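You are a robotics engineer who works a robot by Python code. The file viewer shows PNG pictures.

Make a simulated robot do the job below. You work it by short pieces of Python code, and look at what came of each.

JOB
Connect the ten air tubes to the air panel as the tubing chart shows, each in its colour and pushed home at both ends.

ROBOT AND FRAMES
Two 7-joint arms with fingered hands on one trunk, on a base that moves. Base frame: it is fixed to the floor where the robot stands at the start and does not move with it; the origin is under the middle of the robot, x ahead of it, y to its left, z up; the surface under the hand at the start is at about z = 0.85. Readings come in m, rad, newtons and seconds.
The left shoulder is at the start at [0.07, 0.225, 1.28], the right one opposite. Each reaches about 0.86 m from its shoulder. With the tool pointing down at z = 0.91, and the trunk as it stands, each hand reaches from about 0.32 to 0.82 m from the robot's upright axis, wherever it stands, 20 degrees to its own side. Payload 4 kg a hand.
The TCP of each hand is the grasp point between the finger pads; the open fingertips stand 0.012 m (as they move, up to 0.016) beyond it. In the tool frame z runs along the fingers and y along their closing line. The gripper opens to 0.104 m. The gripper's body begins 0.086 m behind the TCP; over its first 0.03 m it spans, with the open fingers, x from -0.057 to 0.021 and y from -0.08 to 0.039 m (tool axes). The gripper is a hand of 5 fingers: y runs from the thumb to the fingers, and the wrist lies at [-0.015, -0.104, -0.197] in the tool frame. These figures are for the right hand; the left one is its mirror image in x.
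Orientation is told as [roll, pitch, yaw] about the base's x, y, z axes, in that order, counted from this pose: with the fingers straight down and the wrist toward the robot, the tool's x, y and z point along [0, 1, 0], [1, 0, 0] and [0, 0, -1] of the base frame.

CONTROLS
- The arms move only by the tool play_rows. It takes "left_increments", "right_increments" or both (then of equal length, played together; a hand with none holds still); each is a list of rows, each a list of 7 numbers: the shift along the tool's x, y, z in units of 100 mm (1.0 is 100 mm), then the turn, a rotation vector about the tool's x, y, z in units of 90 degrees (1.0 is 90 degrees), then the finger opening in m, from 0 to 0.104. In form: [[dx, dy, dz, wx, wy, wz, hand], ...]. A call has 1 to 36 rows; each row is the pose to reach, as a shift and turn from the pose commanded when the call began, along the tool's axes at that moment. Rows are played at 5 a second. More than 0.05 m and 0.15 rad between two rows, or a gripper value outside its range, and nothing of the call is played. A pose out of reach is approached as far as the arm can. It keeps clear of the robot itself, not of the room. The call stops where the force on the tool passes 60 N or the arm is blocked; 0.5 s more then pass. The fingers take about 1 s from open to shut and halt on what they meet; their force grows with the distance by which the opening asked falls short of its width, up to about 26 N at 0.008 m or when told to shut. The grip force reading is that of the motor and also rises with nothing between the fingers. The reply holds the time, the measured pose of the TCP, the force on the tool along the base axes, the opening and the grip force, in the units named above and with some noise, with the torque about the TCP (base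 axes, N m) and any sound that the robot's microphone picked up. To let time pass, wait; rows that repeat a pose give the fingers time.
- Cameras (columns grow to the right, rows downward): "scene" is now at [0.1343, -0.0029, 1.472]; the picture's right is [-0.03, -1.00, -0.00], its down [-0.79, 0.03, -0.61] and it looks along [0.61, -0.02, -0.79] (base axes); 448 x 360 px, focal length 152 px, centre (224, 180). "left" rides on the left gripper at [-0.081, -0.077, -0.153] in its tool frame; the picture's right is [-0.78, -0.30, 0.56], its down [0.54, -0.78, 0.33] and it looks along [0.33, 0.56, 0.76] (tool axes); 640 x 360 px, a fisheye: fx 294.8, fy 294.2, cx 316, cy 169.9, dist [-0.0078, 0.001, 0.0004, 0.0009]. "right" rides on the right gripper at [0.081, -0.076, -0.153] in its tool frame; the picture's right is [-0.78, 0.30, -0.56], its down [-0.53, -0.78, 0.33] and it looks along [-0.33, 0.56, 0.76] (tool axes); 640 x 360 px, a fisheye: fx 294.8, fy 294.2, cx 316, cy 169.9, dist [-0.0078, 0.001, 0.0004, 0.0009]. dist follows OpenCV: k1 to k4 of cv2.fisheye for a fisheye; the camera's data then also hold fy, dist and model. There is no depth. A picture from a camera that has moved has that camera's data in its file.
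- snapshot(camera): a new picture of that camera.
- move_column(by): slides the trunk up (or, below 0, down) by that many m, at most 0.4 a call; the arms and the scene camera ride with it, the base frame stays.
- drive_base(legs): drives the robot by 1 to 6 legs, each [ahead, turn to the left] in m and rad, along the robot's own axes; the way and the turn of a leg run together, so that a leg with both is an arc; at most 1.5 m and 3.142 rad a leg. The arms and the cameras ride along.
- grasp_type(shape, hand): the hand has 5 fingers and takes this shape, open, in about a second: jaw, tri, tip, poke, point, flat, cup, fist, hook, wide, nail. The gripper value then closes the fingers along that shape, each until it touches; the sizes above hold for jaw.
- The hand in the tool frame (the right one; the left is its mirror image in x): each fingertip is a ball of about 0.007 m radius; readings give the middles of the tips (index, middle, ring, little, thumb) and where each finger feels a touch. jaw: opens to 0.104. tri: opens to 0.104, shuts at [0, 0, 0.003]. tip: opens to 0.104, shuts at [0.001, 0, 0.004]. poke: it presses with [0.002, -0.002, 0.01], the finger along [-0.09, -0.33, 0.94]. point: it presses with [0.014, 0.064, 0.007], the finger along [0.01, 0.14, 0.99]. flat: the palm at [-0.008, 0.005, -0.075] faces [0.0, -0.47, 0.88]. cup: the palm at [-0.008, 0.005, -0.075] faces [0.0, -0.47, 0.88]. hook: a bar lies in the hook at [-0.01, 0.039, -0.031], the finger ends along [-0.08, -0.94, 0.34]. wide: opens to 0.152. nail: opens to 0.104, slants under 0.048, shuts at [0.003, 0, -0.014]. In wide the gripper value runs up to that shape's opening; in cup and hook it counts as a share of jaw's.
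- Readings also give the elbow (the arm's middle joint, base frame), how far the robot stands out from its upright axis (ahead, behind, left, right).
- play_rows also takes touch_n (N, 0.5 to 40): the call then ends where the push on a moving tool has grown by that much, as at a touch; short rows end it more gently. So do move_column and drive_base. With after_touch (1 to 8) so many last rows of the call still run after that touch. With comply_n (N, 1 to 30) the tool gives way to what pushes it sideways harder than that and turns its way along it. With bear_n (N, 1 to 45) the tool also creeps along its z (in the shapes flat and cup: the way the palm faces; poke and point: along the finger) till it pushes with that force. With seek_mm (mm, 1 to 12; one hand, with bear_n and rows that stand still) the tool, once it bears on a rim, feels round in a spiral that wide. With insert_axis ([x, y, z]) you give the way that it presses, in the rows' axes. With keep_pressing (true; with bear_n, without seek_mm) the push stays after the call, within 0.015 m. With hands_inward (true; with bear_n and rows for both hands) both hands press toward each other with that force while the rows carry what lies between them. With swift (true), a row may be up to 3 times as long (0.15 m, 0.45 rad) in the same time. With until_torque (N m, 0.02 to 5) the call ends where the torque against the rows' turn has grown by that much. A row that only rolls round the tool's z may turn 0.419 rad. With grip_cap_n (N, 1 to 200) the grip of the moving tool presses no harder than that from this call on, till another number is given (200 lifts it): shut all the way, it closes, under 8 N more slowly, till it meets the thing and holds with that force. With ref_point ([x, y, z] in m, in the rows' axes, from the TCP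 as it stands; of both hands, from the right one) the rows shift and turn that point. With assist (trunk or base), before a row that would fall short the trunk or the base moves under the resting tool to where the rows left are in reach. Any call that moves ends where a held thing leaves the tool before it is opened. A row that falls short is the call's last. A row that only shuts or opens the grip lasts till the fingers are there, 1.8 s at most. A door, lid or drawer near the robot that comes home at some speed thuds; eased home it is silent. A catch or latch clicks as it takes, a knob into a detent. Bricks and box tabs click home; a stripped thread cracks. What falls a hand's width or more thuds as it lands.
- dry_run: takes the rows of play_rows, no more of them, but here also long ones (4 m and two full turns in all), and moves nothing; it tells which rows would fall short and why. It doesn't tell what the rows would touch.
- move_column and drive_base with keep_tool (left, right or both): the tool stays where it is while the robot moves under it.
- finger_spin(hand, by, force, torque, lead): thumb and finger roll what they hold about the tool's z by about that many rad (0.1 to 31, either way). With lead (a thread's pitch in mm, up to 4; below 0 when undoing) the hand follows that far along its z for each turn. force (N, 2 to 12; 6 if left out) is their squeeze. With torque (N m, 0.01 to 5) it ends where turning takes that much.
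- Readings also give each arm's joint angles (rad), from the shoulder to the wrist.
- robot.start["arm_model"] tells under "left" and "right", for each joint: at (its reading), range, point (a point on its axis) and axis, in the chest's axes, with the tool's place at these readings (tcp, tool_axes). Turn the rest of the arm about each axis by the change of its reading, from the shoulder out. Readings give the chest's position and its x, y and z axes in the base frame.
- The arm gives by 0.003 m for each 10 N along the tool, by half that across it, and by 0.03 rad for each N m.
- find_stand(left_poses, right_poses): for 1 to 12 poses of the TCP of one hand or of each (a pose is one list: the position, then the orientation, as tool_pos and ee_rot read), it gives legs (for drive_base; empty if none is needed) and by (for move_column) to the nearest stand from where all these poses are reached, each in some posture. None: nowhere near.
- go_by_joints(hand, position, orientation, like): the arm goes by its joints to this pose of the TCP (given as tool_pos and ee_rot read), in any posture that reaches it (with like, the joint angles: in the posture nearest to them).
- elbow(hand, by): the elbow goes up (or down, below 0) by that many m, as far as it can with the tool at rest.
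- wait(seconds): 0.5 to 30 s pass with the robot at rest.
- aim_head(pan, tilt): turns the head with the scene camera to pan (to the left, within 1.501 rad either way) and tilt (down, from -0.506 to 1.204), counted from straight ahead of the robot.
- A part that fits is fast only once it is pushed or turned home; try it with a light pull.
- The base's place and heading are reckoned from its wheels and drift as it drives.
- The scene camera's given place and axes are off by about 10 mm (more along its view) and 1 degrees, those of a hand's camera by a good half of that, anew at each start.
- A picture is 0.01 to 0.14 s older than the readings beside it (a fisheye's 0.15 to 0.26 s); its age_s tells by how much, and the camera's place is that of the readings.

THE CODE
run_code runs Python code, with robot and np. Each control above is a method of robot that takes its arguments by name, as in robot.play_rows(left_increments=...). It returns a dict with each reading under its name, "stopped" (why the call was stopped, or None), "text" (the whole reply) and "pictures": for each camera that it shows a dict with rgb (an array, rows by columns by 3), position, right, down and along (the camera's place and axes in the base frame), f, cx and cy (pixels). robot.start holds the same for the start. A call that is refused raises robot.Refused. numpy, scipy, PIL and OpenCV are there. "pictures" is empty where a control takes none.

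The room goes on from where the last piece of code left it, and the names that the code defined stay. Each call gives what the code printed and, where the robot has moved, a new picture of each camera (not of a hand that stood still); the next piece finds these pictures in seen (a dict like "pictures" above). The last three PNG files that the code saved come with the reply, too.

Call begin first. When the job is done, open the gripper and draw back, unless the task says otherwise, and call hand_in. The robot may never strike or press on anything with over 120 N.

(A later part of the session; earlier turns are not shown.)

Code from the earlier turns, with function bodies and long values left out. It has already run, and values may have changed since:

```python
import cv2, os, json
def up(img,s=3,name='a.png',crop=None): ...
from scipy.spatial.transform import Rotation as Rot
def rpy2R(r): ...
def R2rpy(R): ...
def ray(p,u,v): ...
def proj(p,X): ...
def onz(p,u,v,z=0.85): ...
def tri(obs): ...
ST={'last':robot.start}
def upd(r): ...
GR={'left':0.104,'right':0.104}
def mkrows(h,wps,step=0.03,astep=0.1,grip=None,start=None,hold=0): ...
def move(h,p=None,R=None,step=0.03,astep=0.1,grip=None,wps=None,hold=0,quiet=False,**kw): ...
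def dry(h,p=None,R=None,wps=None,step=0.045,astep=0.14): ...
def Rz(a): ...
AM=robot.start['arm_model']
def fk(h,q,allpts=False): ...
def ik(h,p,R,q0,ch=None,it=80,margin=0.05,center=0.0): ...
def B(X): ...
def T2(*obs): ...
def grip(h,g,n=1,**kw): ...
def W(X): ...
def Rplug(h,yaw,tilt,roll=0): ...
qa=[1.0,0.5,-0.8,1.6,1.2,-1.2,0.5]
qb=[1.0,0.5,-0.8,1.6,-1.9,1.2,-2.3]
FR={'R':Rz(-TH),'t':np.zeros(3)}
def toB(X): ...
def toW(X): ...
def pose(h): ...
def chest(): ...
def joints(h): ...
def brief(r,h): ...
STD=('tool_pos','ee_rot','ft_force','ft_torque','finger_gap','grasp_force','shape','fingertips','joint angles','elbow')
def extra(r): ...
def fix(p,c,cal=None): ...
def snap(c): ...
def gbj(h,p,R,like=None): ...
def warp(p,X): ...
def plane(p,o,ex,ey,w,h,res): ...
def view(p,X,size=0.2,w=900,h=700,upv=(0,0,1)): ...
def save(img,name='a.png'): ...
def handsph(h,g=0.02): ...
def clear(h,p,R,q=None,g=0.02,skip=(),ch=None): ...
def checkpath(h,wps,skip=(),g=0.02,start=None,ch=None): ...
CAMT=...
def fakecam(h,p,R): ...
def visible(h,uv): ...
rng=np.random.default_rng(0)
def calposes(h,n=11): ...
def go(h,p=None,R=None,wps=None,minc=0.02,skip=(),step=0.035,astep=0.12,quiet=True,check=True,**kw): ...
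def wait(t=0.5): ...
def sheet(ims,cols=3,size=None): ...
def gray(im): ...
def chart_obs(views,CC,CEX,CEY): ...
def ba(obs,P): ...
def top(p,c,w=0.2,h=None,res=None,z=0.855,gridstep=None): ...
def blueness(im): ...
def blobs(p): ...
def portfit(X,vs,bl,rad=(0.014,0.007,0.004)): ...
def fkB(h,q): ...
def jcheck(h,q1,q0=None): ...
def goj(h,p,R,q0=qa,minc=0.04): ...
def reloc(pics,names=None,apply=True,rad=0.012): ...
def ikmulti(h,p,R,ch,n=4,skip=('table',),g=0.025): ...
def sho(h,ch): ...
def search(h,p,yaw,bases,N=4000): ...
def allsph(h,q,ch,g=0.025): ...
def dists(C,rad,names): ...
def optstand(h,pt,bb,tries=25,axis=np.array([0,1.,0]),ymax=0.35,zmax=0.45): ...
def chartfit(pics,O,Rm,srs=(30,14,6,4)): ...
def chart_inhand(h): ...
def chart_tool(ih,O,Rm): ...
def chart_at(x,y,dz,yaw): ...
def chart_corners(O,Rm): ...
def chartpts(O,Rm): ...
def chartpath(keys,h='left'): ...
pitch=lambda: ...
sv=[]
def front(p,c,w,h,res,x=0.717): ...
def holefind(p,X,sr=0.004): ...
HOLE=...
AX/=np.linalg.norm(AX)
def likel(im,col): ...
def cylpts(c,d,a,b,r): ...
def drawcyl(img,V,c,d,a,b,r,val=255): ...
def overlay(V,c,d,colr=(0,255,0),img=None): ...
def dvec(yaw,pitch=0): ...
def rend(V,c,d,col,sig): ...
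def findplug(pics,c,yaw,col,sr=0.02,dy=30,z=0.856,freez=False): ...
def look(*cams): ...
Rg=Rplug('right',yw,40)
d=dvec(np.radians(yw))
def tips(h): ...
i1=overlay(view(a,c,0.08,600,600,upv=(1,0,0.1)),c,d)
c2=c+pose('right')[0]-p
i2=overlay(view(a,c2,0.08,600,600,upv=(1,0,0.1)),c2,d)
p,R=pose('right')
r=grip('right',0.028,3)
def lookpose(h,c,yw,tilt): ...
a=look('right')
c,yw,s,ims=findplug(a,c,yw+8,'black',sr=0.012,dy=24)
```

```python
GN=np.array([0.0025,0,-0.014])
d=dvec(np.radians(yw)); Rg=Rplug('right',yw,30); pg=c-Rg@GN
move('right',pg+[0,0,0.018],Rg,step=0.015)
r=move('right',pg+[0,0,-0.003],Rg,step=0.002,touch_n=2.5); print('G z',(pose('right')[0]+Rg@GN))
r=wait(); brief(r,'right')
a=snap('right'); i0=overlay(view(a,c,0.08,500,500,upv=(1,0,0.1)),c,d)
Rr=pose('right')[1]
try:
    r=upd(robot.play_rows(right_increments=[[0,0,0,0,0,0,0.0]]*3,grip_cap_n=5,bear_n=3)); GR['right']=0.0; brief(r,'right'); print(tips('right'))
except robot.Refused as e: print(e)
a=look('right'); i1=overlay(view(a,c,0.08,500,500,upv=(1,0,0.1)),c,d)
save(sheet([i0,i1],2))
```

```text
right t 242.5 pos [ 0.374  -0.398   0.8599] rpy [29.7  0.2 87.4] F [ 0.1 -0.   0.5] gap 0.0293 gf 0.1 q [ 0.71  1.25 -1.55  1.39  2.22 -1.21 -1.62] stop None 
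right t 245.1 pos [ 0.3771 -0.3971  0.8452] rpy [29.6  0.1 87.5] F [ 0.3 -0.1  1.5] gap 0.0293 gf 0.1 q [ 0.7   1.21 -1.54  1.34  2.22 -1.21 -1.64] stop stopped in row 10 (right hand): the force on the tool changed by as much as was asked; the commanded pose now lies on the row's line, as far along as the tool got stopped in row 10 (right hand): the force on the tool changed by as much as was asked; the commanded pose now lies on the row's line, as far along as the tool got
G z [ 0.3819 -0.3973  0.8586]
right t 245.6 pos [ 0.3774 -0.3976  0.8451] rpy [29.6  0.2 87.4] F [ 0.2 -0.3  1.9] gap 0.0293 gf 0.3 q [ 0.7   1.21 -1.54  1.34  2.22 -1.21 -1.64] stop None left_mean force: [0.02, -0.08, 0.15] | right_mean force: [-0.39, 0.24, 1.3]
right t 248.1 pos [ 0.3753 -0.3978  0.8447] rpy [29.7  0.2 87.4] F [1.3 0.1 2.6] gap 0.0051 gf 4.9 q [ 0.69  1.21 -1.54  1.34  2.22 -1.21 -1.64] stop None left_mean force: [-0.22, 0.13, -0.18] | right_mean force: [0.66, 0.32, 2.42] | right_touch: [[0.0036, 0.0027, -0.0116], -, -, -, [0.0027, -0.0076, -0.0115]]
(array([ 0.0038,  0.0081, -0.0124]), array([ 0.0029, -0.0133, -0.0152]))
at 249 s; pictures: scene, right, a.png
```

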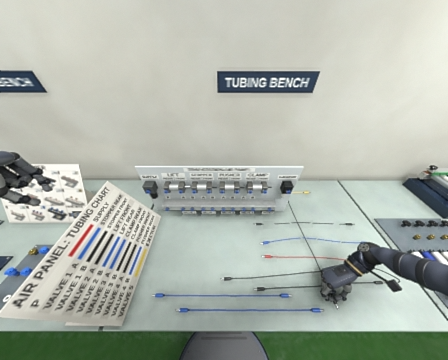

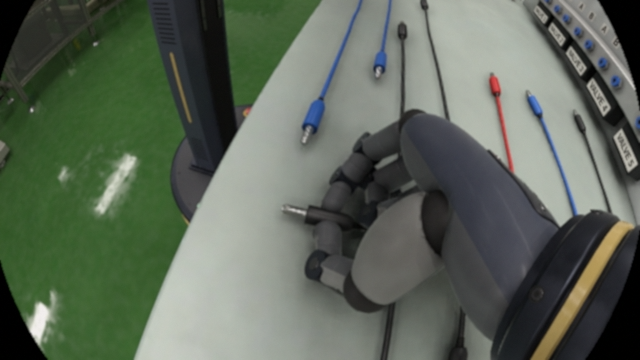

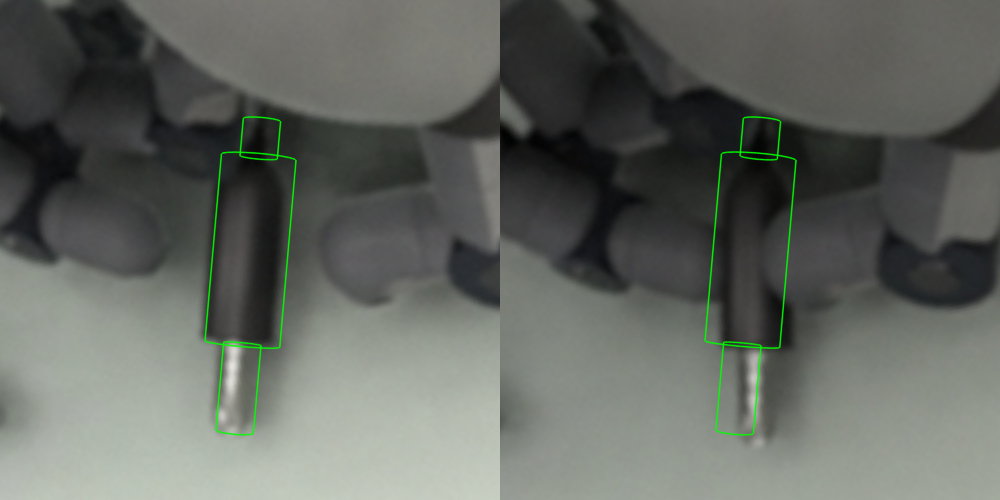

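```python
p,R=pose('right'); r=move('right',p+[0,0,0.04],R,step=0.008); print(tips('right'))
ims=[]
def gview(a,h,G=GN,size=0.08,n=400):
    p,R=a['tcp'][h]; return view(a,p+R@G,size,n,n,upv=R[:,0]*(1 if h=='right' else -1))['rgb']
if not r['stopped']:
    ims.append(gview(look('right'),'right'))
    for cap in (10,16,26):
        r=grip('right',0.0,3,grip_cap_n=cap); brief(r,'right'); print(tips('right')); ims.append(gview(look('right'),'right'))
        if r['stopped']: break
    save(sheet(ims,2))
```

```text
right t 250.1 pos [ 0.3766 -0.3982  0.8844] rpy [29.6 -0.3 87.4] F [0.6 0.2 0.4] gap 0.0048 gf 5.3 q [ 0.73  1.3  -1.51  1.46  2.21 -1.24 -1.58] stop None right_touch: [[0.0029, 0.0027, -0.0103], -, -, -, [0.002, -0.0077, -0.011]]
(array([ 0.0038,  0.0081, -0.0124]), array([ 0.0027, -0.0129, -0.0149]))
right t 251.3 pos [ 0.3765 -0.3984  0.8842] rpy [29.7 -0.3 87.5] F [0.3 0.  0.4] gap 0.0046 gf 9.3 q [ 0.73  1.3  -1.51  1.46  2.21 -1.24 -1.58] stop None left_mean force: [-0.08, 0.18, 0.23] | right_mean force: [0.06, 0.01, -0.02] | right_touch: [[0.0018, 0.0032, -0.0099], -, -, -, [0.0032, -0.0083, -0.0112]]
(array([ 0.0038,  0.0081, -0.0124]), array([ 0.0025, -0.0136, -0.0142]))
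right t 252.6 pos [ 0.3766 -0.3984  0.8842] rpy [29.7 -0.3 87.5] F [-0.3  0.2 -0.9] gap 0.0035 gf 9.4 q [ 0.73  1.3  -1.51  1.46  2.21 -1.24 -1.58] stop None left_mean force: [-0.06, 0.04, -0.33] | right_mean force: [-0.15, -0.06, -0.19] | right_touch: [[0.0041, 0.003, -0.0105], -, -, -, [0.0031, -0.0085, -0.0115]]
(array([ 0.0036,  0.0068, -0.0134]), array([ 0.0023, -0.0131, -0.0147]))
right t 253.8 pos [ 0.3766 -0.3984  0.8842] rpy [29.7 -0.3 87.5] F [ 0.6  0.9 -0.4] gap 0.0031 gf 11.5 q [ 0.73  1.3  -1.51  1.46  2.21 -1.24 -1.58] stop None left_mean force: [-0.29, 0.2, -0.1] | right_mean force: [-0.22, 0.22, 0.01] | right_touch: [[0.0016, 0.0032, -0.01], -, -, -, [0.0034, -0.0077, -0.0111]]
(array([ 0.0045,  0.0075, -0.0126]), array([ 0.0034, -0.0131, -0.015 ]))
at 254 s; pictures: scene, right, a.png
```

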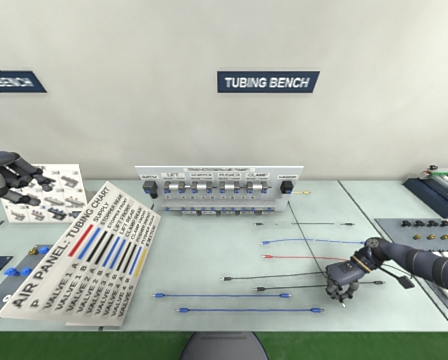

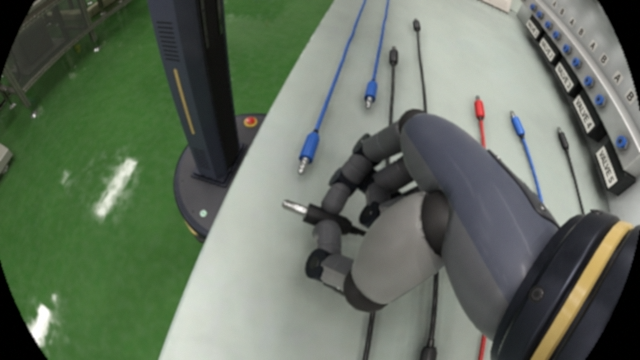

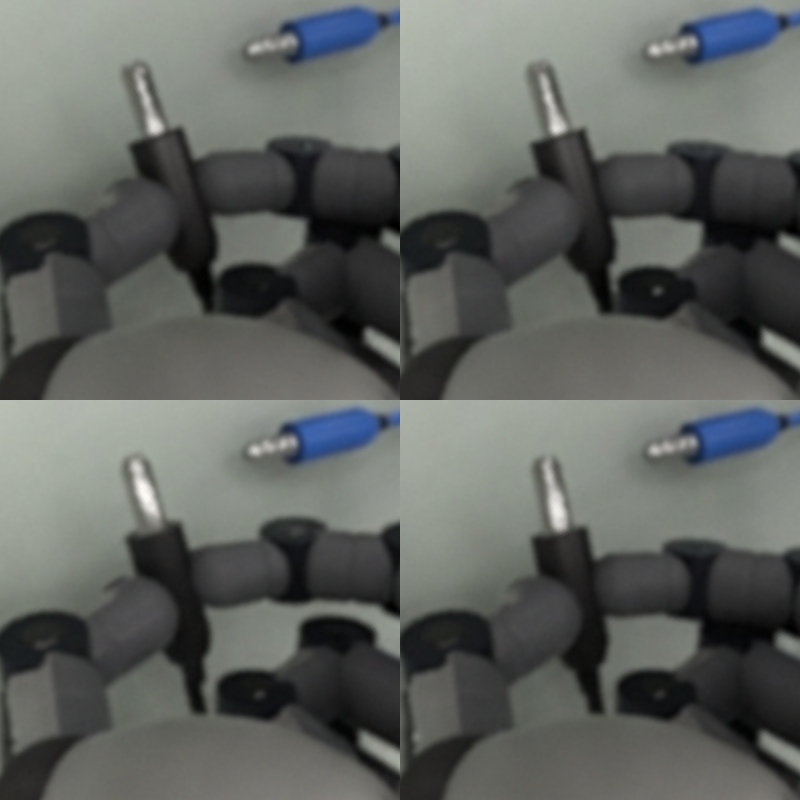

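```python
p,R=pose('right'); r=move('right',p+[0.05,0.03,0.10],Rplug('right',160,30),step=0.012,astep=0.05)
a,b,s=look('right','left','scene'); print(tips('right'))
p,R=pose('right')
save(sheet([gview(a,'right',n=600),view(s,[0.55,-0.35,0.88],0.7,600,600)['rgb']],2))
```

```text
right t 256.8 pos [ 0.4261 -0.3672  0.9852] rpy [30.1  0.1 69.8] F [ 0.6  0.2 -0.7] gap 0.0029 gf 14.1 q [ 0.83  1.46 -1.38  1.68  2.3  -1.19 -1.2 ] stop None right_touch: [[0.0024, 0.003, -0.0098], -, -, -, [0.0016, -0.0064, -0.0102]]
(array([ 0.0045,  0.0075, -0.0126]), array([ 0.0022, -0.0122, -0.0152]))
at 257 s; pictures: scene, right, a.png
```

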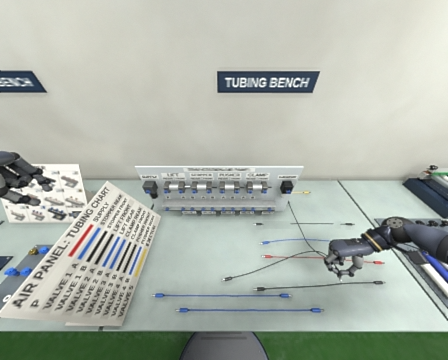

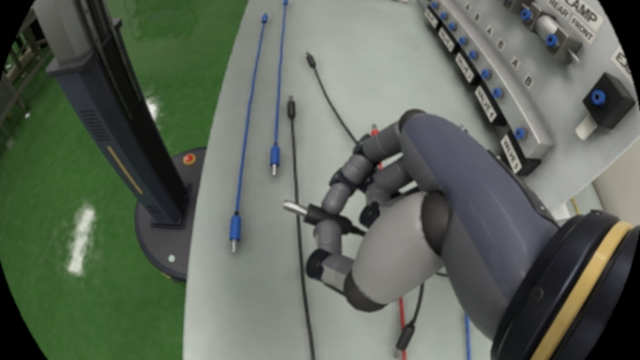

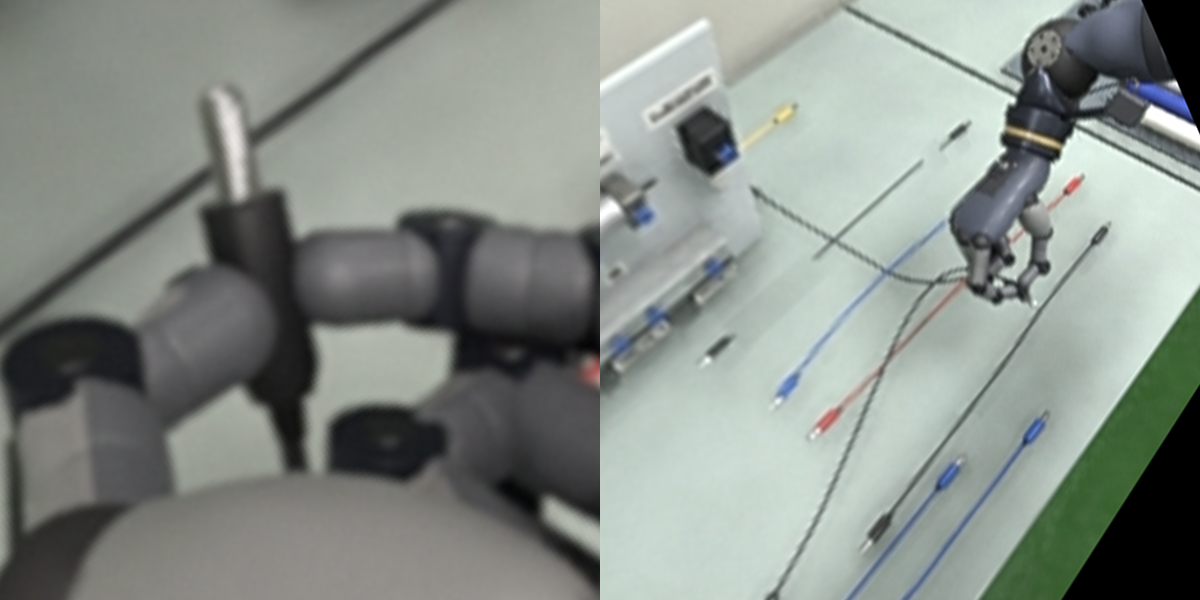

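```python
def release(h,g=0.024):
    r=grip(h,g,3); return r
Rg=Rplug('right',177,30)
r=move('right',np.array([0.385,-0.398,0.875])-Rg@GN,Rg,step=0.012,astep=0.05)
r=move('right',np.array([0.385,-0.398,0.858])-Rg@GN,Rg,step=0.003,touch_n=2)
release('right'); p,R=pose('right'); move('right',p+[0,0,0.06],R,step=0.015)
go('right',[0.56,-0.47,0.98],Rplug('right',110,35),skip=('table',))
a=look('right'); go('right',[0.46,-0.47,0.95],Rplug('right',100,35),skip=('table',)); b=look('right')
save(np.hstack([top(x,[0.56,-0.39],0.2,0.36,0.0004,z=0.853,gridstep=0.05) for x in (a,b,sv[1])]))
```

```text
right t 260.4 pos [ 0.3807 -0.3981  0.86  ] rpy [29.9 -0.1 86.9] F [-0.3 -0.4 -0.2] gap 0.0029 gf 13.8 q [ 0.7   1.24 -1.52  1.38  2.22 -1.23 -1.61] stop None right_touch: [[0.0024, 0.0027, -0.0091], -, -, -, [0.0022, -0.0071, -0.0114]]
right t 262.2 pos [ 0.3792 -0.3966  0.8474] rpy [29.8  0.  86.9] F [-0.3  0.1  0.4] gap 0.0029 gf 16.5 q [ 0.68  1.21 -1.52  1.34  2.22 -1.22 -1.63] stop stopped in row 6 (right hand): the force on the tool changed by as much as was asked; the commanded pose now lies on the row's line, as far along as the tool got right_touch: [[0.0027, 0.0023, -0.011], -, -, -, [0.0024, -0.0066, -0.0109]] | stopped in row 6 (right hand): the force on the tool changed by as much as was asked; the commanded pose now lies on the row's line, as far along as the tool got
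right t 265.3 pos [ 0.3788 -0.3974  0.909 ] rpy [29.8  0.  86.9] F [-0.7 -0.7 -0.5] gap 0.0242 gf 0.2 q [ 0.74  1.34 -1.47  1.52  2.2  -1.27 -1.52] stop None 
ik warn 0.1024 [ 0.84  1.63 -1.73  1.49  2.81 -0.73 -1.3 ]
at 271 s; pictures: scene, right, a.png
```

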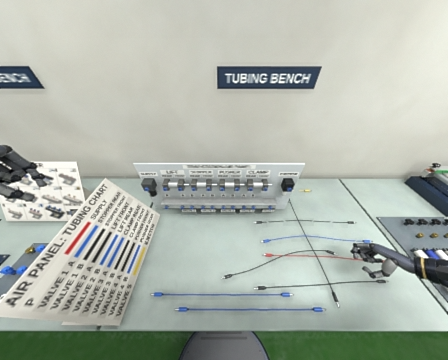

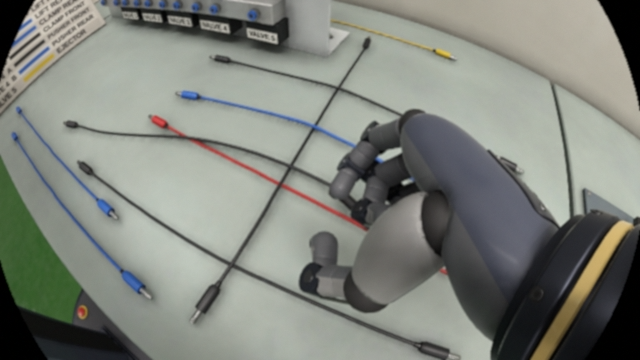

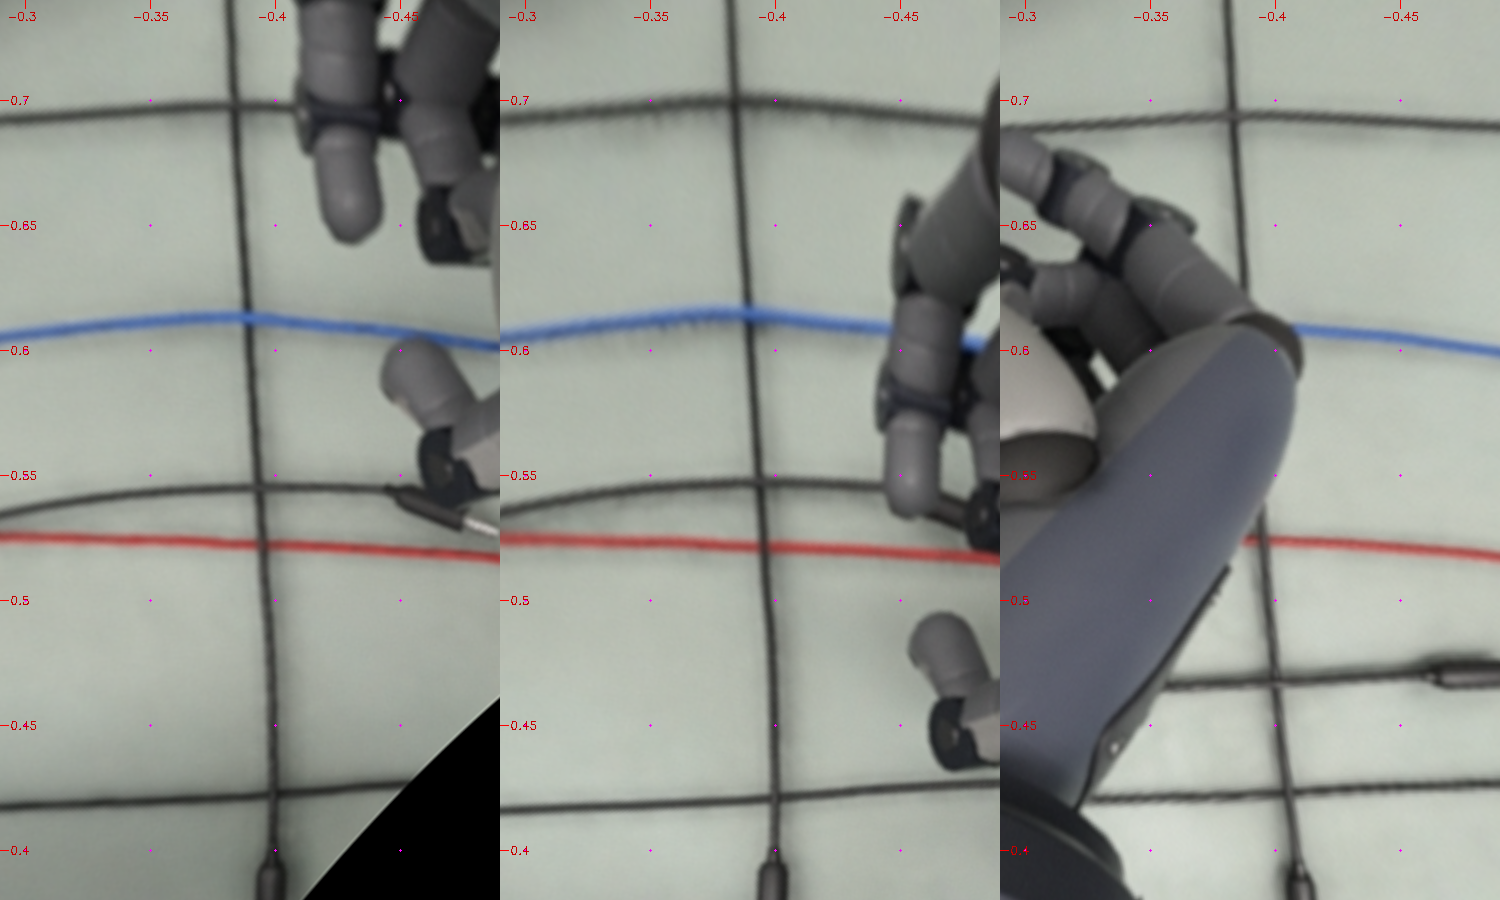

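```python
brief(ST['last'],'right'); print(chest()[0])
def shift(h,dp,**kw):
    p,R=pose(h); return move(h,p+np.array(dp),R,**kw)
r=goj('right',[0.50,-0.25,1.08],Rplug('right',90,10),minc=0.02)
a=look('right'); save(top(a,[0.53,-0.1],0.9,0.45,0.0007,z=0.853,gridstep=0.05))
```

```text
right t 270.9 pos [ 0.4604 -0.4702  0.9496] rpy [35.  -0.2  9.8] F [-0.4 -0.  -0.6] gap 0.0242 gf 0.0 q [ 1.92  1.77 -2.58  1.55  2.69 -0.75 -0.99] stop None left_mean force: [0.46, -0.24, 0.1] | right_mean force: [-0.24, 0.19, -0.01]
[ 0.1202 -0.0006  1.3302]
goj [ 0.41  1.5  -0.66  2.46  0.79 -1.05  1.25] 0.046 ((0.09, 'table', 1), array([ 0.4433, -0.4702,  0.9505]), array([ 0.5217, -0.2804,  1.0725]))
Traceback (most recent call last):
  File "code49", line 5, in <module>
    r=goj('right',[0.50,-0.25,1.08],Rplug('right',90,10),minc=0.02)
  File "code18", line 12, in goj
    if e>0.002 or w[0][0]<minc: raise Exception('no')
                                ^^^^^^^^^^^^^^^^^^^^^
Exception: no
at 271 s; pictures: none, as the robot has not moved
```

```python
def dryok(h,wps,start=None):
    rows=mkrows(h,wps,0.045,0.14)
    if len(rows)>36: rows=mkrows(h,wps,0.09,0.28)
    t=robot.dry_run(**{h+'_increments':rows})['text'].split('\n')[0]
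    return ('every row' in t),t
_go=go
def go(h,p=None,R=None,wps=None,force=False,**kw):
    wps=[(p,R)] if wps is None else wps
    ok,t=dryok(h,wps)
    if not ok and not force: raise Exception(t)
    return _go(h,wps=wps,**kw)
def qmargin(h,q):
    rg=np.array(AM[h]['range']); return np.minimum(q-rg[:,0],rg[:,1]-q).min()
def iks(h,p,R,n=14,ch=None):
    out=[]; rg=np.array(AM[h]['range'])
    for k in range(n):
        q0=np.clip(np.array(qa if k%2==0 else qb)+rng.normal(0,0.5,7)*(k>1),rg[:,0]+0.2,rg[:,1]-0.2)
        if k%4>1: q0[6]=rng.uniform(-2.5,2.5)
        q,e=ik(h,np.asarray(p,float),R,q0,ch=ch,it=45,center=0.08)
        if e<0.001: out.append(q)
    return sorted(out,key=lambda q:-qmargin(h,q))
for p,R in (([0.55,-0.3,1.0],Rplug('right',90,10)),([0.55,-0.35,1.05],Rplug('right',110,20))):
    print(dryok('right',[(p,R)]),[np.round(q,2) for q in iks('right',p,R)[:3]])
```

```text
(True, 'every row is in reach') [array([-0.15,  1.11, -0.12,  2.24,  0.75, -1.04,  0.77]), array([-0.16,  1.04, -0.07,  2.24,  0.75, -1.09,  0.7 ]), array([-0.17,  1.  , -0.05,  2.24,  0.75, -1.11,  0.67])]
(True, 'every row is in reach') [array([ 0.11,  1.63, -0.48,  1.97,  1.94, -0.57, -0.15]), array([ 0.25,  1.62, -0.61,  1.97,  1.93, -0.59, -0.14]), array([ 0.52,  1.6 , -0.87,  1.97,  1.91, -0.6 , -0.13])]
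at 271 s; pictures: scene
```

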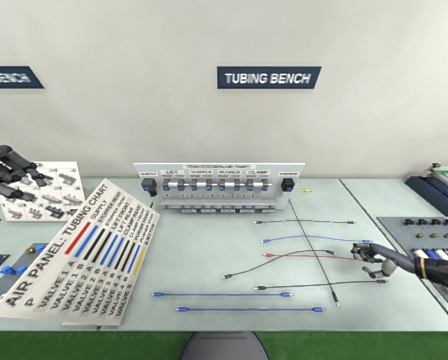

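```python
shift('right',[0.03,0.03,0.06])
r=upd(robot.elbow(hand='right',by=-0.10)); brief(r,'right')
go('right',[0.58,-0.27,1.05],Rplug('right',100,10),quiet=False)
a=look('right'); save(top(a,[0.53,-0.1],0.9,0.45,0.0007,z=0.853,gridstep=0.05))
```

```text
right t 272.0 pos [ 0.4911 -0.44    1.0092] rpy [35.  -0.1  9.8] F [-0.3 -0.2  0.1] gap 0.0242 gf 0.0 q [ 1.79  1.8  -2.26  1.72  2.45 -0.74 -0.65] stop None 
right t 273.6 pos [ 0.4913 -0.4403  1.0096] rpy [35.  -0.1  9.8] F [-0.3 -0.3 -0.7] gap 0.0242 gf 0.0 q [ 2.41  2.05 -2.55  1.72  2.   -1.01 -0.38] stop None 
right t 275.3 pos [ 0.58   -0.2697  1.0514] rpy [10.1 -0.1 10.2] F [ 0.2 -0.6  1.3] gap 0.0242 gf 0.0 q [ 2.03  1.31 -2.41  2.2   0.94 -0.63  1.06] stop None
at 276 s; pictures: scene, right, a.png
```

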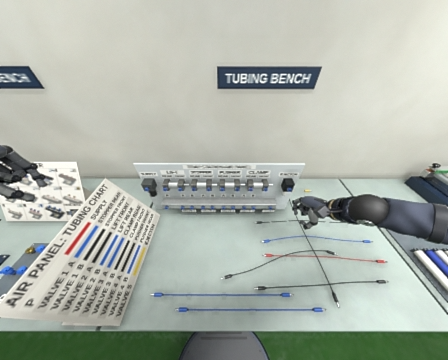

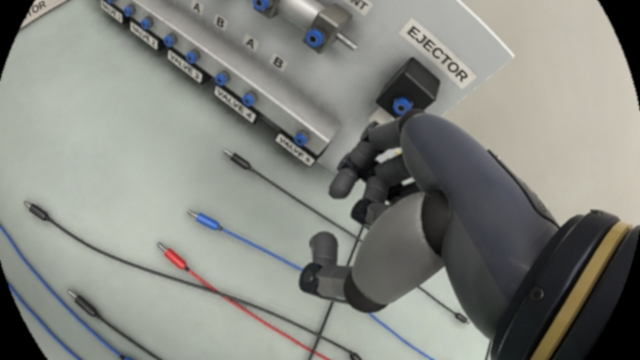

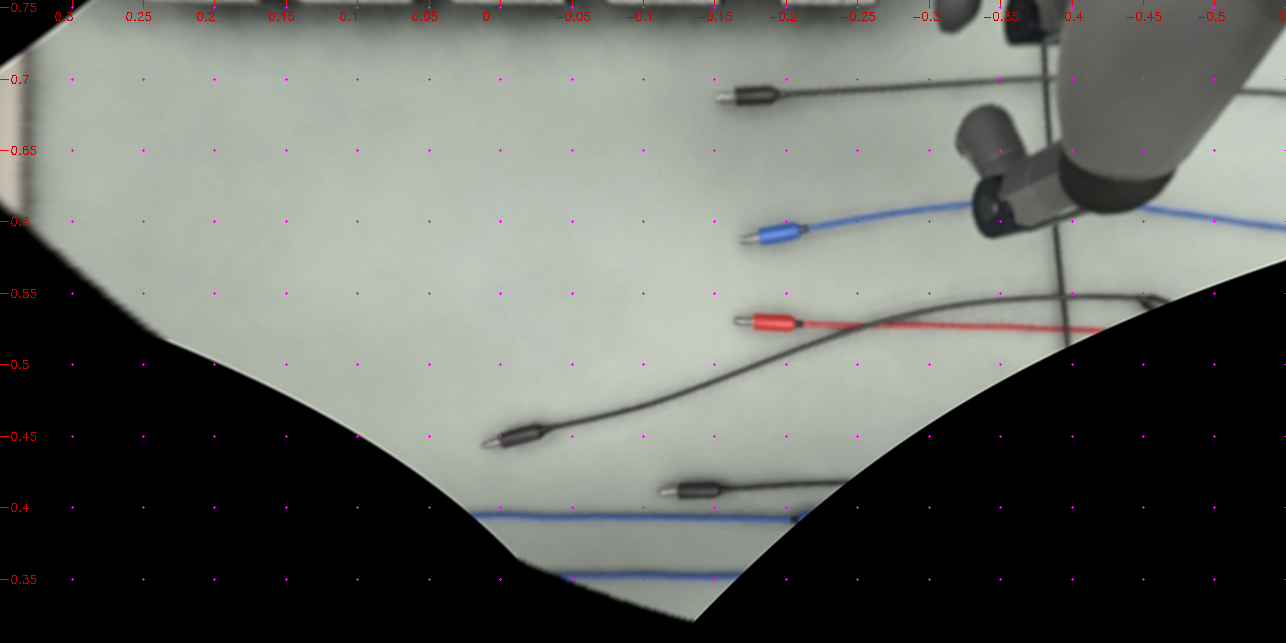

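```python
c,yw,s,_=findplug(a,[0.589,-0.196],99,'blue')
p,R=lookpose('right',c,yw,30); p=p+[0,0,0.06]
q=iks('right',p,R)[0]; print(q,jcheck('right',q))
r=gbj('right',p,R,q)
```

```text
plug blue [ 0.5912 -0.1958  0.856 ] 100.3 ncc 0.954
[ 0.0298  0.7489 -0.1656  1.8636  1.1355 -0.9829  0.2238] ((0.03, 'cyl', 7), array([ 0.5802, -0.2694,  0.951 ]), array([ 0.6261, -0.138 ,  1.0506]))
right t 280.3 pos [ 0.5978 -0.2355  0.9506] rpy [30.2  0.1 10.2] F [-0.2  1.2  0.6] gap 0.0242 gf 0.0 q [ 0.03  0.75 -0.17  1.86  1.13 -0.98  0.23] stop None
at 280 s; pictures: scene, right
```

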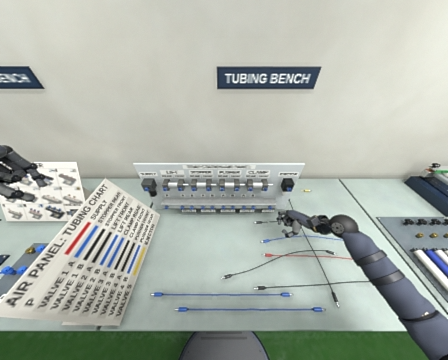

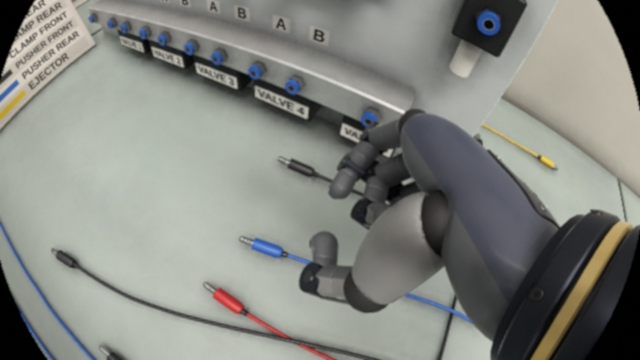

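```python
go('right',*lookpose('right',c,yw,30),skip=('table',))
a=look('right'); c,yw,s,ims=findplug(a,c,yw,'blue',sr=0.008,dy=12); d=dvec(np.radians(yw))
n_=np.cross(d,c-a['position']); n_/=np.linalg.norm(n_)
im=plane(a,c,d,n_,1000,300,0.00007).copy()
for k in range(-35,36,5): cv2.line(im,(int(500+k/0.07),0),(int(500+k/0.07),12),(255,0,0),1); cv2.putText(im,str(k),(int(500+k/0.07)-8,26),0,0.45,(200,0,0),1)
for k in range(-10,11,2): cv2.line(im,(0,int(150+k/0.07)),(12,int(150+k/0.07)),(255,0,0),1); cv2.putText(im,str(k),(14,int(154+k/0.07)),0,0.45,(200,0,0),1)
print('view angle to axis',np.degrees(np.arccos(d@(c-a['position'])/np.linalg.norm(c-a['position']))),np.linalg.norm(c-a['position']))
save(im)
```

```text
plug blue [ 0.5896 -0.1969  0.856 ] 100.3 ncc 0.926
view angle to axis 79.34379834797859 0.22202459501937596
at 282 s; pictures: scene, right, a.png
```

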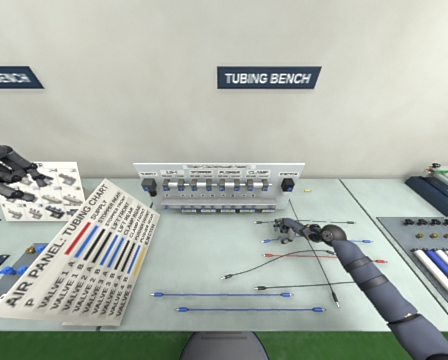

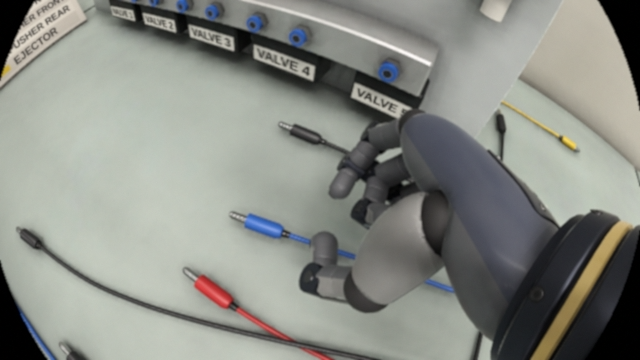

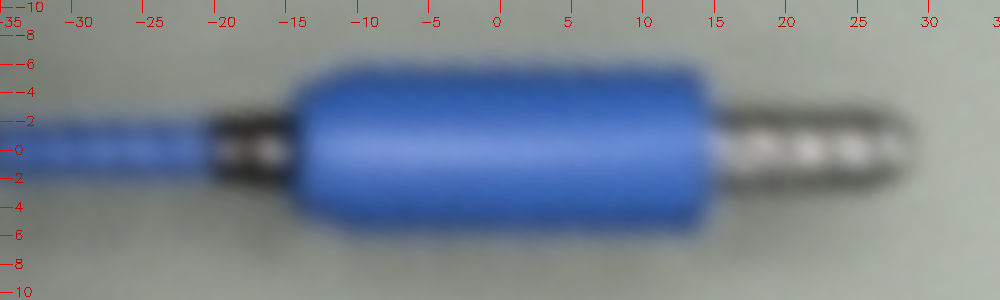

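```python
def hullpts(c,d,prof): return np.concatenate([cylpts(c,d,a,a,r)[:20] for a,r in prof])
SLV=[(-0.014,0.004),(-0.0105,0.0056),(0.014,0.0056)]; TIP=[(0.014,0.003),(0.026,0.003),(0.028,0.002)]; REL=[(-0.020,0.0024),(-0.014,0.0026)]
def drawprof(img,V,c,d,prof,val=255):
    h=cv2.convexHull(np.round(proj(V,hullpts(c,d,prof))*16).astype(np.int32)); cv2.fillConvexPoly(img,h,val,cv2.LINE_AA,4)
def overlay(V,c,d,colr=(0,255,0),img=None):
    img=V['rgb'].copy() if img is None else img
    for prof in (SLV,TIP,REL):
        h=cv2.convexHull(np.round(proj(V,hullpts(c,d,prof))*16).astype(np.int32)); cv2.polylines(img,[h],True,colr,1,cv2.LINE_AA,4)
    return img
def rend(V,c,d,col,sig):
    m=np.zeros(V['rgb'].shape[:2],np.uint8); drawprof(m,V,c,d,SLV); drawcyl(m,V,c,d,-0.033,-0.020,0.0018)
    if col=='black': drawprof(m,V,c,d,REL); m2=np.zeros_like(m); drawprof(m2,V,c,d,TIP,80); m=np.maximum(m,m2)
    return cv2.GaussianBlur(m.astype(np.float32)/255,(0,0),sig)
def Gof(h): return GN*[1 if h=='right' else -1,1,1]
def short(r,h,tag=''):
    p,R=pose(h); print(tag,'G',p+R@Gof(h),'F',np.round(FR['R']@np.array(r.get(h+'_mean force',r[h+'_ft_force'])),1),'gap',r[h+'_finger_gap'],'gf',r[h+'_grasp_force'],'touch',touch(r,h),'STOP '+r['stopped'][:70] if r['stopped'] else '')
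def touch(r,h):
    for l in r['text'].split('\n'):
        if l.startswith(h+'_touch'): return l.split(':')[1].replace(' -,','')
    return None
def extra(r):
    out=[]
    for l in r['text'].split('\n'):
        k=l.split(':')[0]
        if k in [a+b for a in ('left_','right_') for b in STD+('touch','mean force')]: continue
        if l.startswith(('time','trunk travel','robot x','stands out','chest','head pan','left joints allow','right joints allow','stopped in row')): continue
        out.append(l)
    return ' | '.join(out)
IH={}
def pick(h,c,yw,tilt=30,fwd=0.001,lift=0.04,roll=0):
    d=dvec(np.radians(yw)); Rg=Rplug(h,yw,tilt,roll); pg=c+fwd*d-Rg@Gof(h)
    go(h,pg+[0,0,0.02],Rg,step=0.015,skip=('table',),minc=0.005); move(h,pg+[0,0,0.008],Rg,step=0.006,quiet=True)
    r=move(h,pg+[0,0,-0.003],Rg,step=0.002,touch_n=2.5,quiet=True); short(r,h,'down')
    r=upd(robot.play_rows(**{h+'_increments':[[0,0,0,0,0,0,0.0]]*3},grip_cap_n=5,bear_n=3)); GR[h]=0.0; short(r,h,'shut')
    p,R=pose(h); t=tips(h); G=(t[0]+t[1])/2; cc=R.T@(c-p); cc[1]=G[1]; IH[h]=(cc,R.T@d)
    r=move(h,p+[0,0,0.008],R,step=0.004,quiet=True)
    if not r['stopped']: r=grip(h,0.0,2,grip_cap_n=10)
    if not r['stopped']: r=move(h,p+[0,0,lift],R,step=0.008,quiet=True)
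    short(r,h,'lift'); print('tips',tips(h),'inhand',IH[h])
    return r['stopped'] is None and r[h+'_finger_gap']>0.002
def held(h,pic=None):
    p,R=pose(h) if pic is None else pic['tcp'][h]; return p+R@IH[h][0],R@IH[h][1]
def hview(pic,h,size=0.08,n=400):
    c,d=held(h,pic); return overlay(view(pic,c+0.008*d,size,n,n,upv=d),c,d)
c,yw,s,ims=findplug(a,c,yw,'blue',sr=0.004,dy=6)
ok=pick('right',c,yw); a=look('right'); save(hview(a,'right',n=600))
```

```text
plug blue [ 0.5897 -0.1974  0.856 ] 100.2 ncc 0.972
down G [ 0.5908 -0.1985  0.859 ] F [-0.3  0.1  0.3] gap 0.0242 gf 0.0 touch  [-, [-0.0019, -0.0216, -0.0072]] STOP stopped in row 6 (right hand): the force on the tool changed by as muc
shut G [ 0.59   -0.1967  0.8569] F [-0.2  0.   2.6] gap 0.0064 gf 5.2 touch  [[0.0029, 0.0051, -0.0132], [0.0023, -0.0073, -0.0141]] 
lift G [ 0.5895 -0.1973  0.898 ] F [-0.5 -0.4 -0.2] gap 0.0059 gf 4.6 touch  [[0.0033, 0.0038, -0.0128], [0.002, -0.0068, -0.0142]] 
tips (array([ 0.0041,  0.0084, -0.014 ]), array([ 0.0039, -0.0129, -0.0147])) inhand (array([ 0.0014, -0.0021, -0.0136]), array([0.8668, 0.001 , 0.4986]))
at 291 s; pictures: scene, right, a.png
```

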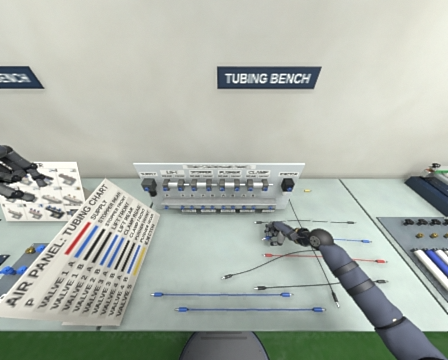

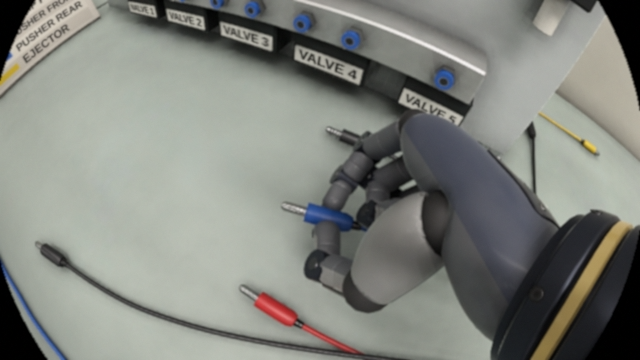

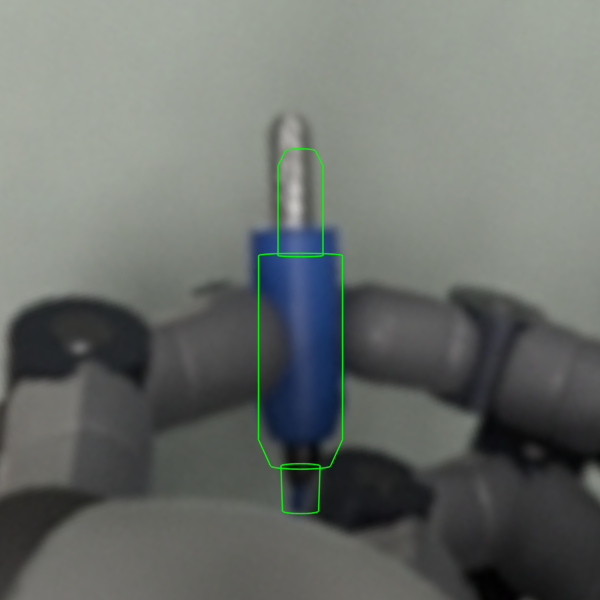

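```python
r=grip('right',0.0,5,grip_cap_n=26); short(r,'right'); r=wait(2); short(r,'right')
IH['right']=(IH['right'][0]+0.003*IH['right'][1],IH['right'][1])
def plugpose(h,tip,roll,d=None,Rnom=None):
    """tool pose that puts the held plug's tip at tip, pointing along d"""
    d=AX if d is None else d; cc,dd=IH[h]
    R=Rplug(h,np.degrees(np.arctan2(d[1],d[0])),30,roll) if Rnom is None else Rnom
    a=R@dd; v=np.cross(a,d); s=np.linalg.norm(v)
    if s>1e-9: R=Rot.from_rotvec(v/s*np.arctan2(s,a@d)).as_matrix()@R
    return np.asarray(tip)-R@(cc+0.028*dd),R
def armsph(h,p,R,q,g=0.012):
    s=handsph(h,g); C=p+s[:,:3]@R.T; c,Cm=chest(); pts=fk(h,q,True)[2]@Cm.T+c
    A=np.array([pts[3]+(pts[5]-pts[3])*t for t in np.linspace(0,1,7)]+[pts[1]+(pts[3]-pts[1])*t for t in np.linspace(0.3,1,5)])
    return np.r_[C,A],np.r_[s[:,3],np.full(len(A),0.06)]
def sphdist(A,B): return (np.linalg.norm(A[0][:,None]-B[0][None],axis=2)-A[1][:,None]-B[1][None]).min()
def losclear(o,X,S,skipn=0.03):
    v=o-X; L=np.linalg.norm(v); v=v/L; t=np.clip((S[0]-X)@v,0,L); return (np.linalg.norm(S[0]-(X+t[:,None]*v),axis=1)-S[1]).min()
def observer(h,X,others,vdir,dist=0.17,N=2500,minc=0.035,top=3,extraS=None):
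    """poses of hand h whose camera sees X from about direction vdir; others = sphere sets of the other arm"""
    s=1 if h=='right' else -1; cand=[]; vdir=np.asarray(vdir,float)/np.linalg.norm(vdir); o,M=CAMT[h]; R_now=pose(h)[1]
    for i in range(N):
        v=vdir+rng.normal(0,0.25,3); v/=np.linalg.norm(v); D=dist*rng.uniform(0.9,1.6); cam=X+v*D
        u=rng.uniform(70,250); u=u if h=='right' else 632-u; vv=rng.uniform(60,300)
        dc=ray(dict(position=np.zeros(3),right=[1,0,0],down=[0,1,0],along=[0,0,1],f=294.8,fy=294.2,cx=316,cy=169.9,dist=[0,0,0,0],model='fisheye'),u,vv)[1]; dt=M@dc; dt/=np.linalg.norm(dt)
        R=Rot.align_vectors([-v],[dt])[0].as_matrix(); R=Rot.from_rotvec(v*rng.uniform(-np.pi,np.pi)).as_matrix()@R; p=cam-R@o
        sp=handsph(h); S=(p+sp[:,:3]@R.T,sp[:,3])
        if np.linalg.norm(S[0][19]-sho(h,chest()))>0.61: continue
        if min(sphdist(S,O) for O in others)<minc or clear(h,p,R)[0]<minc: continue
        if extraS is not None and sphdist(S,extraS)<0.01: continue
        if losclear(cam,X,(others[0][0][2:],others[0][1][2:]))<0.004: continue
        cand.append((D/dist+1.5*np.arccos(v@vdir)+0.25*np.linalg.norm(Rot.from_matrix(R@R_now.T).as_rotvec()),p,R,v,D))
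    cand.sort(key=lambda t:t[0]); out=[]
    for sc,p,R,v,D in cand[:60]:
        q,e=ik(h,p,R,joints(h),it=45,center=0.05)
        if e>0.001 or qmargin(h,q)<0.15 or abs(q[5])<0.25: continue
        S=armsph(h,p,R,q); m=min(min(sphdist(S,O) for O in others),clear(h,p,R,q)[0])
        if m<minc: continue
        out.append((p,R,q)); print('obs',round(sc,2),p,v.round(2),round(D,3),q.round(2),round(m,3))
        if len(out)>=top: break
    return out
X=HOLE['v1A']
p1,R1=plugpose('right',X-0.025*AX,85); p2,R2=plugpose('right',X+0.014*AX,85)
wps=[(np.array([0.58,-0.1,0.95]),Rplug('right',85,30,0)),(np.array([0.60,0.10,0.96]),Rplug('right',45,30,45)),(p1-0.02*AX,R1),(p1,R1)]
w=checkpath('right',wps+[(p2,R2)],skip=('man','cyl')); print(w,checkpath('right',wps),dryok('right',wps+[(p2,R2)]))
oth=[armsph('right',p1,R1,w[2]),armsph('right',p2,R2,w[2]),armsph('right',p1-0.05*AX,R1,w[2])]
ob=observer('left',X-0.015*AX,oth,[-0.35,0.5,0.8])
```

```text
G [ 0.5893 -0.1973  0.8975] F [ 0.1 -0.1 -0.1] gap 0.0057 gf 12.1 touch  [[0.0031, 0.0042, -0.0122], [0.0033, -0.0069, -0.0127]] 
 G [ 0.5893 -0.1974  0.8975] F [-0.1 -0.1 -0.2] gap 0.0057 gf 11.1 touch  [[0.0025, 0.0039, -0.0125], [0.003, -0.007, -0.0126]] 
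((0.03, 'panel', 20), np.float64(0.0), array([ 0.41, -0.35, -0.45,  1.08,  0.35, -0.86,  2.46])) ((0.023, 'cyl', 20), np.float64(0.0), array([ 0.28, -0.35, -0.48,  1.25,  0.27, -0.91,  2.49])) (True, 'every row is in reach')
obs 2.05 [0.5325 0.2455 0.9944] [-0.3   0.49  0.82] 0.253 [ 0.81  1.08 -1.03  1.98  1.44 -1.62  2.78] 0.039
obs 2.06 [0.5605 0.2592 0.9785] [-0.23  0.29  0.93] 0.231 [ 0.84  1.07 -1.08  1.91  1.24 -1.51  1.99] 0.035
obs 2.07 [0.5487 0.2397 0.9787] [-0.36  0.33  0.87] 0.252 [ 0.74  1.2  -1.08  2.05  1.23 -1.22  2.13] 0.038
at 294 s; pictures: scene
```

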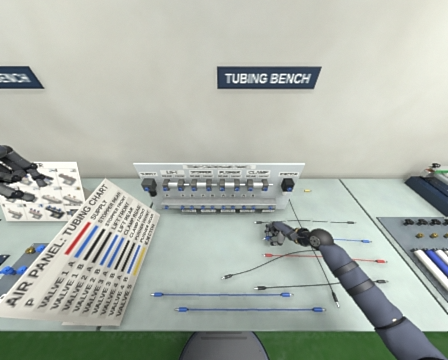

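```python
r=go('right',wps=wps[:3],step=0.02,astep=0.07,quiet=False); short(r,'right')
a=look('right'); save(hview(a,'right',0.14,700))
print(checkpath('left',[([0.5,0.25,1.25],pose('left')[1]),(ob[1][0]+[0,0,0.15],ob[1][1]),ob[1][:2]]))
```

```text
right t 302.8 pos [0.6491 0.2117 0.9286] rpy [ 28.4  84.9 -91.9] F [-0.6  0.2  0.1] gap 0.0056 gf 11.4 q [ 0.41 -0.1  -0.87  1.32  0.39 -0.82  2.9 ] stop None 
 G [0.6442 0.1984 0.9298] F [-0.6  0.2  0.1] gap 0.0056 gf 11.4 touch  [[0.003, 0.0044, -0.0114], [0.0034, -0.0061, -0.0122]] 
((0.043, 'chart12', 6), np.float64(0.0281), array([ 1.01,  1.11, -1.31,  1.91,  1.3 , -1.42,  2.02]))
at 303 s; pictures: scene, right, a.png
```

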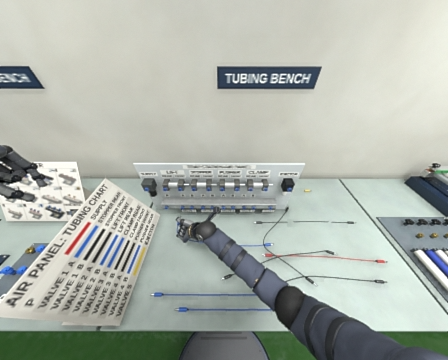

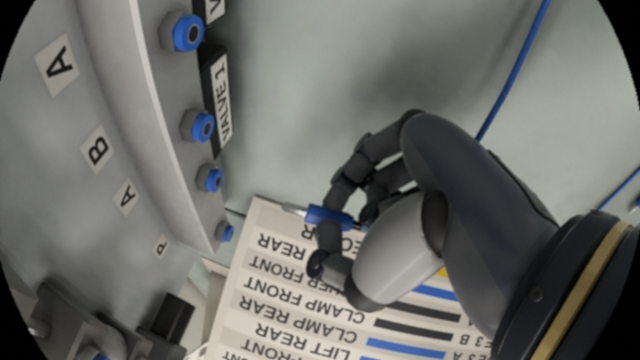

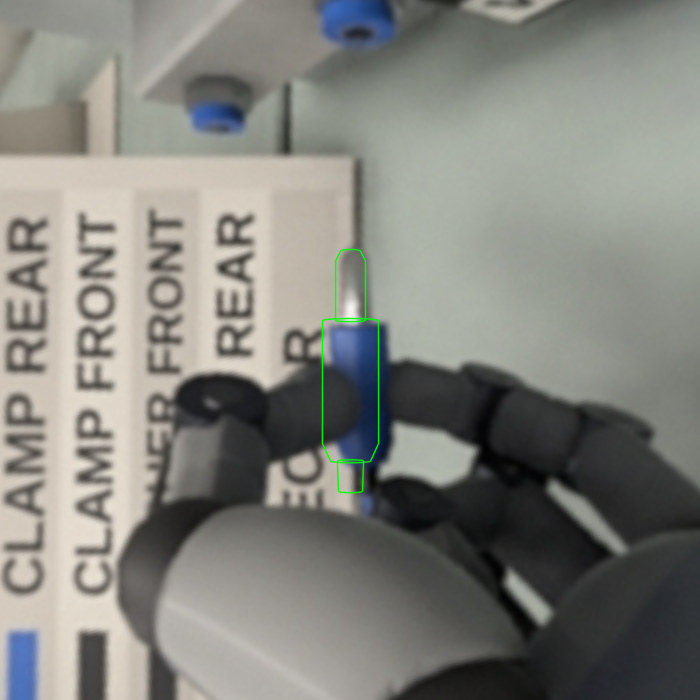

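```python
OTH={'left':'right','right':'left'}
def checkpath(h,wps,skip=(),g=0.02,start=None,ch=None):
    pp,Rp=pose(h) if start is None else start[:2]; q=joints(h) if start is None else start[2]; worst=(9,); emax=0
    o=OTH[h]; SO=armsph(o,*pose(o),joints(o),GR[o])
    for p,R in wps:
        p=pp if p is None else np.asarray(p,float); R=Rp if R is None else R
        rv=Rot.from_matrix(Rp.T@R).as_rotvec(); n=max(1,int(np.ceil(max(np.linalg.norm(p-pp)/0.03,np.linalg.norm(rv)/0.15))))
        for i in range(1,n+1):
            pi=pp+(p-pp)*i/n; Ri=Rp@Rot.from_rotvec(rv*i/n).as_matrix()
            q,e=ik(h,pi,Ri,q,it=22,center=0.03,ch=ch); emax=max(emax,e)
            c=clear(h,pi,Ri,q,g,skip,ch)
            if c[0]<worst[0]: worst=c
            if 'other' not in skip and ch is None:
                m=round(float(sphdist(armsph(h,pi,Ri,q,g),SO)),3)
                if m<worst[0]: worst=(m,'other',0)
        pp,Rp=p,R
    return worst,round(float(emax),4),np.round(q,2)
r=move('right',p1,R1,step=0.01)
for o in ob:
    w_=[([0.56,0.30,1.25],o[1]),(o[0]+[0,0,0.1],o[1]),o[:2]]; print(checkpath('left',w_),dryok('left',w_))
```

```text
right t 304.2 pos [0.6701 0.2104 0.9276] rpy [ 30.4  85.  -90.2] F [ 0.  -0.7 -0.1] gap 0.0056 gf 11.4 q [ 0.5  -0.09 -0.92  1.24  0.44 -0.78  2.94] stop None 
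((0.059, 'chart12', 4), 0.0133, array([ 1.28,  1.14, -1.61,  1.97,  1.58, -1.39,  2.79])) (True, 'every row is in reach')
((0.043, 'chart12', 6), 0.004, array([ 1.12,  1.12, -1.44,  1.91,  1.33, -1.37,  2.03])) (True, 'every row is in reach')
((0.043, 'chart15', 24), 0.0, array([ 0.83,  1.21, -1.19,  2.05,  1.25, -1.19,  2.14])) (True, 'every row is in reach')
at 304 s; pictures: scene, right
```

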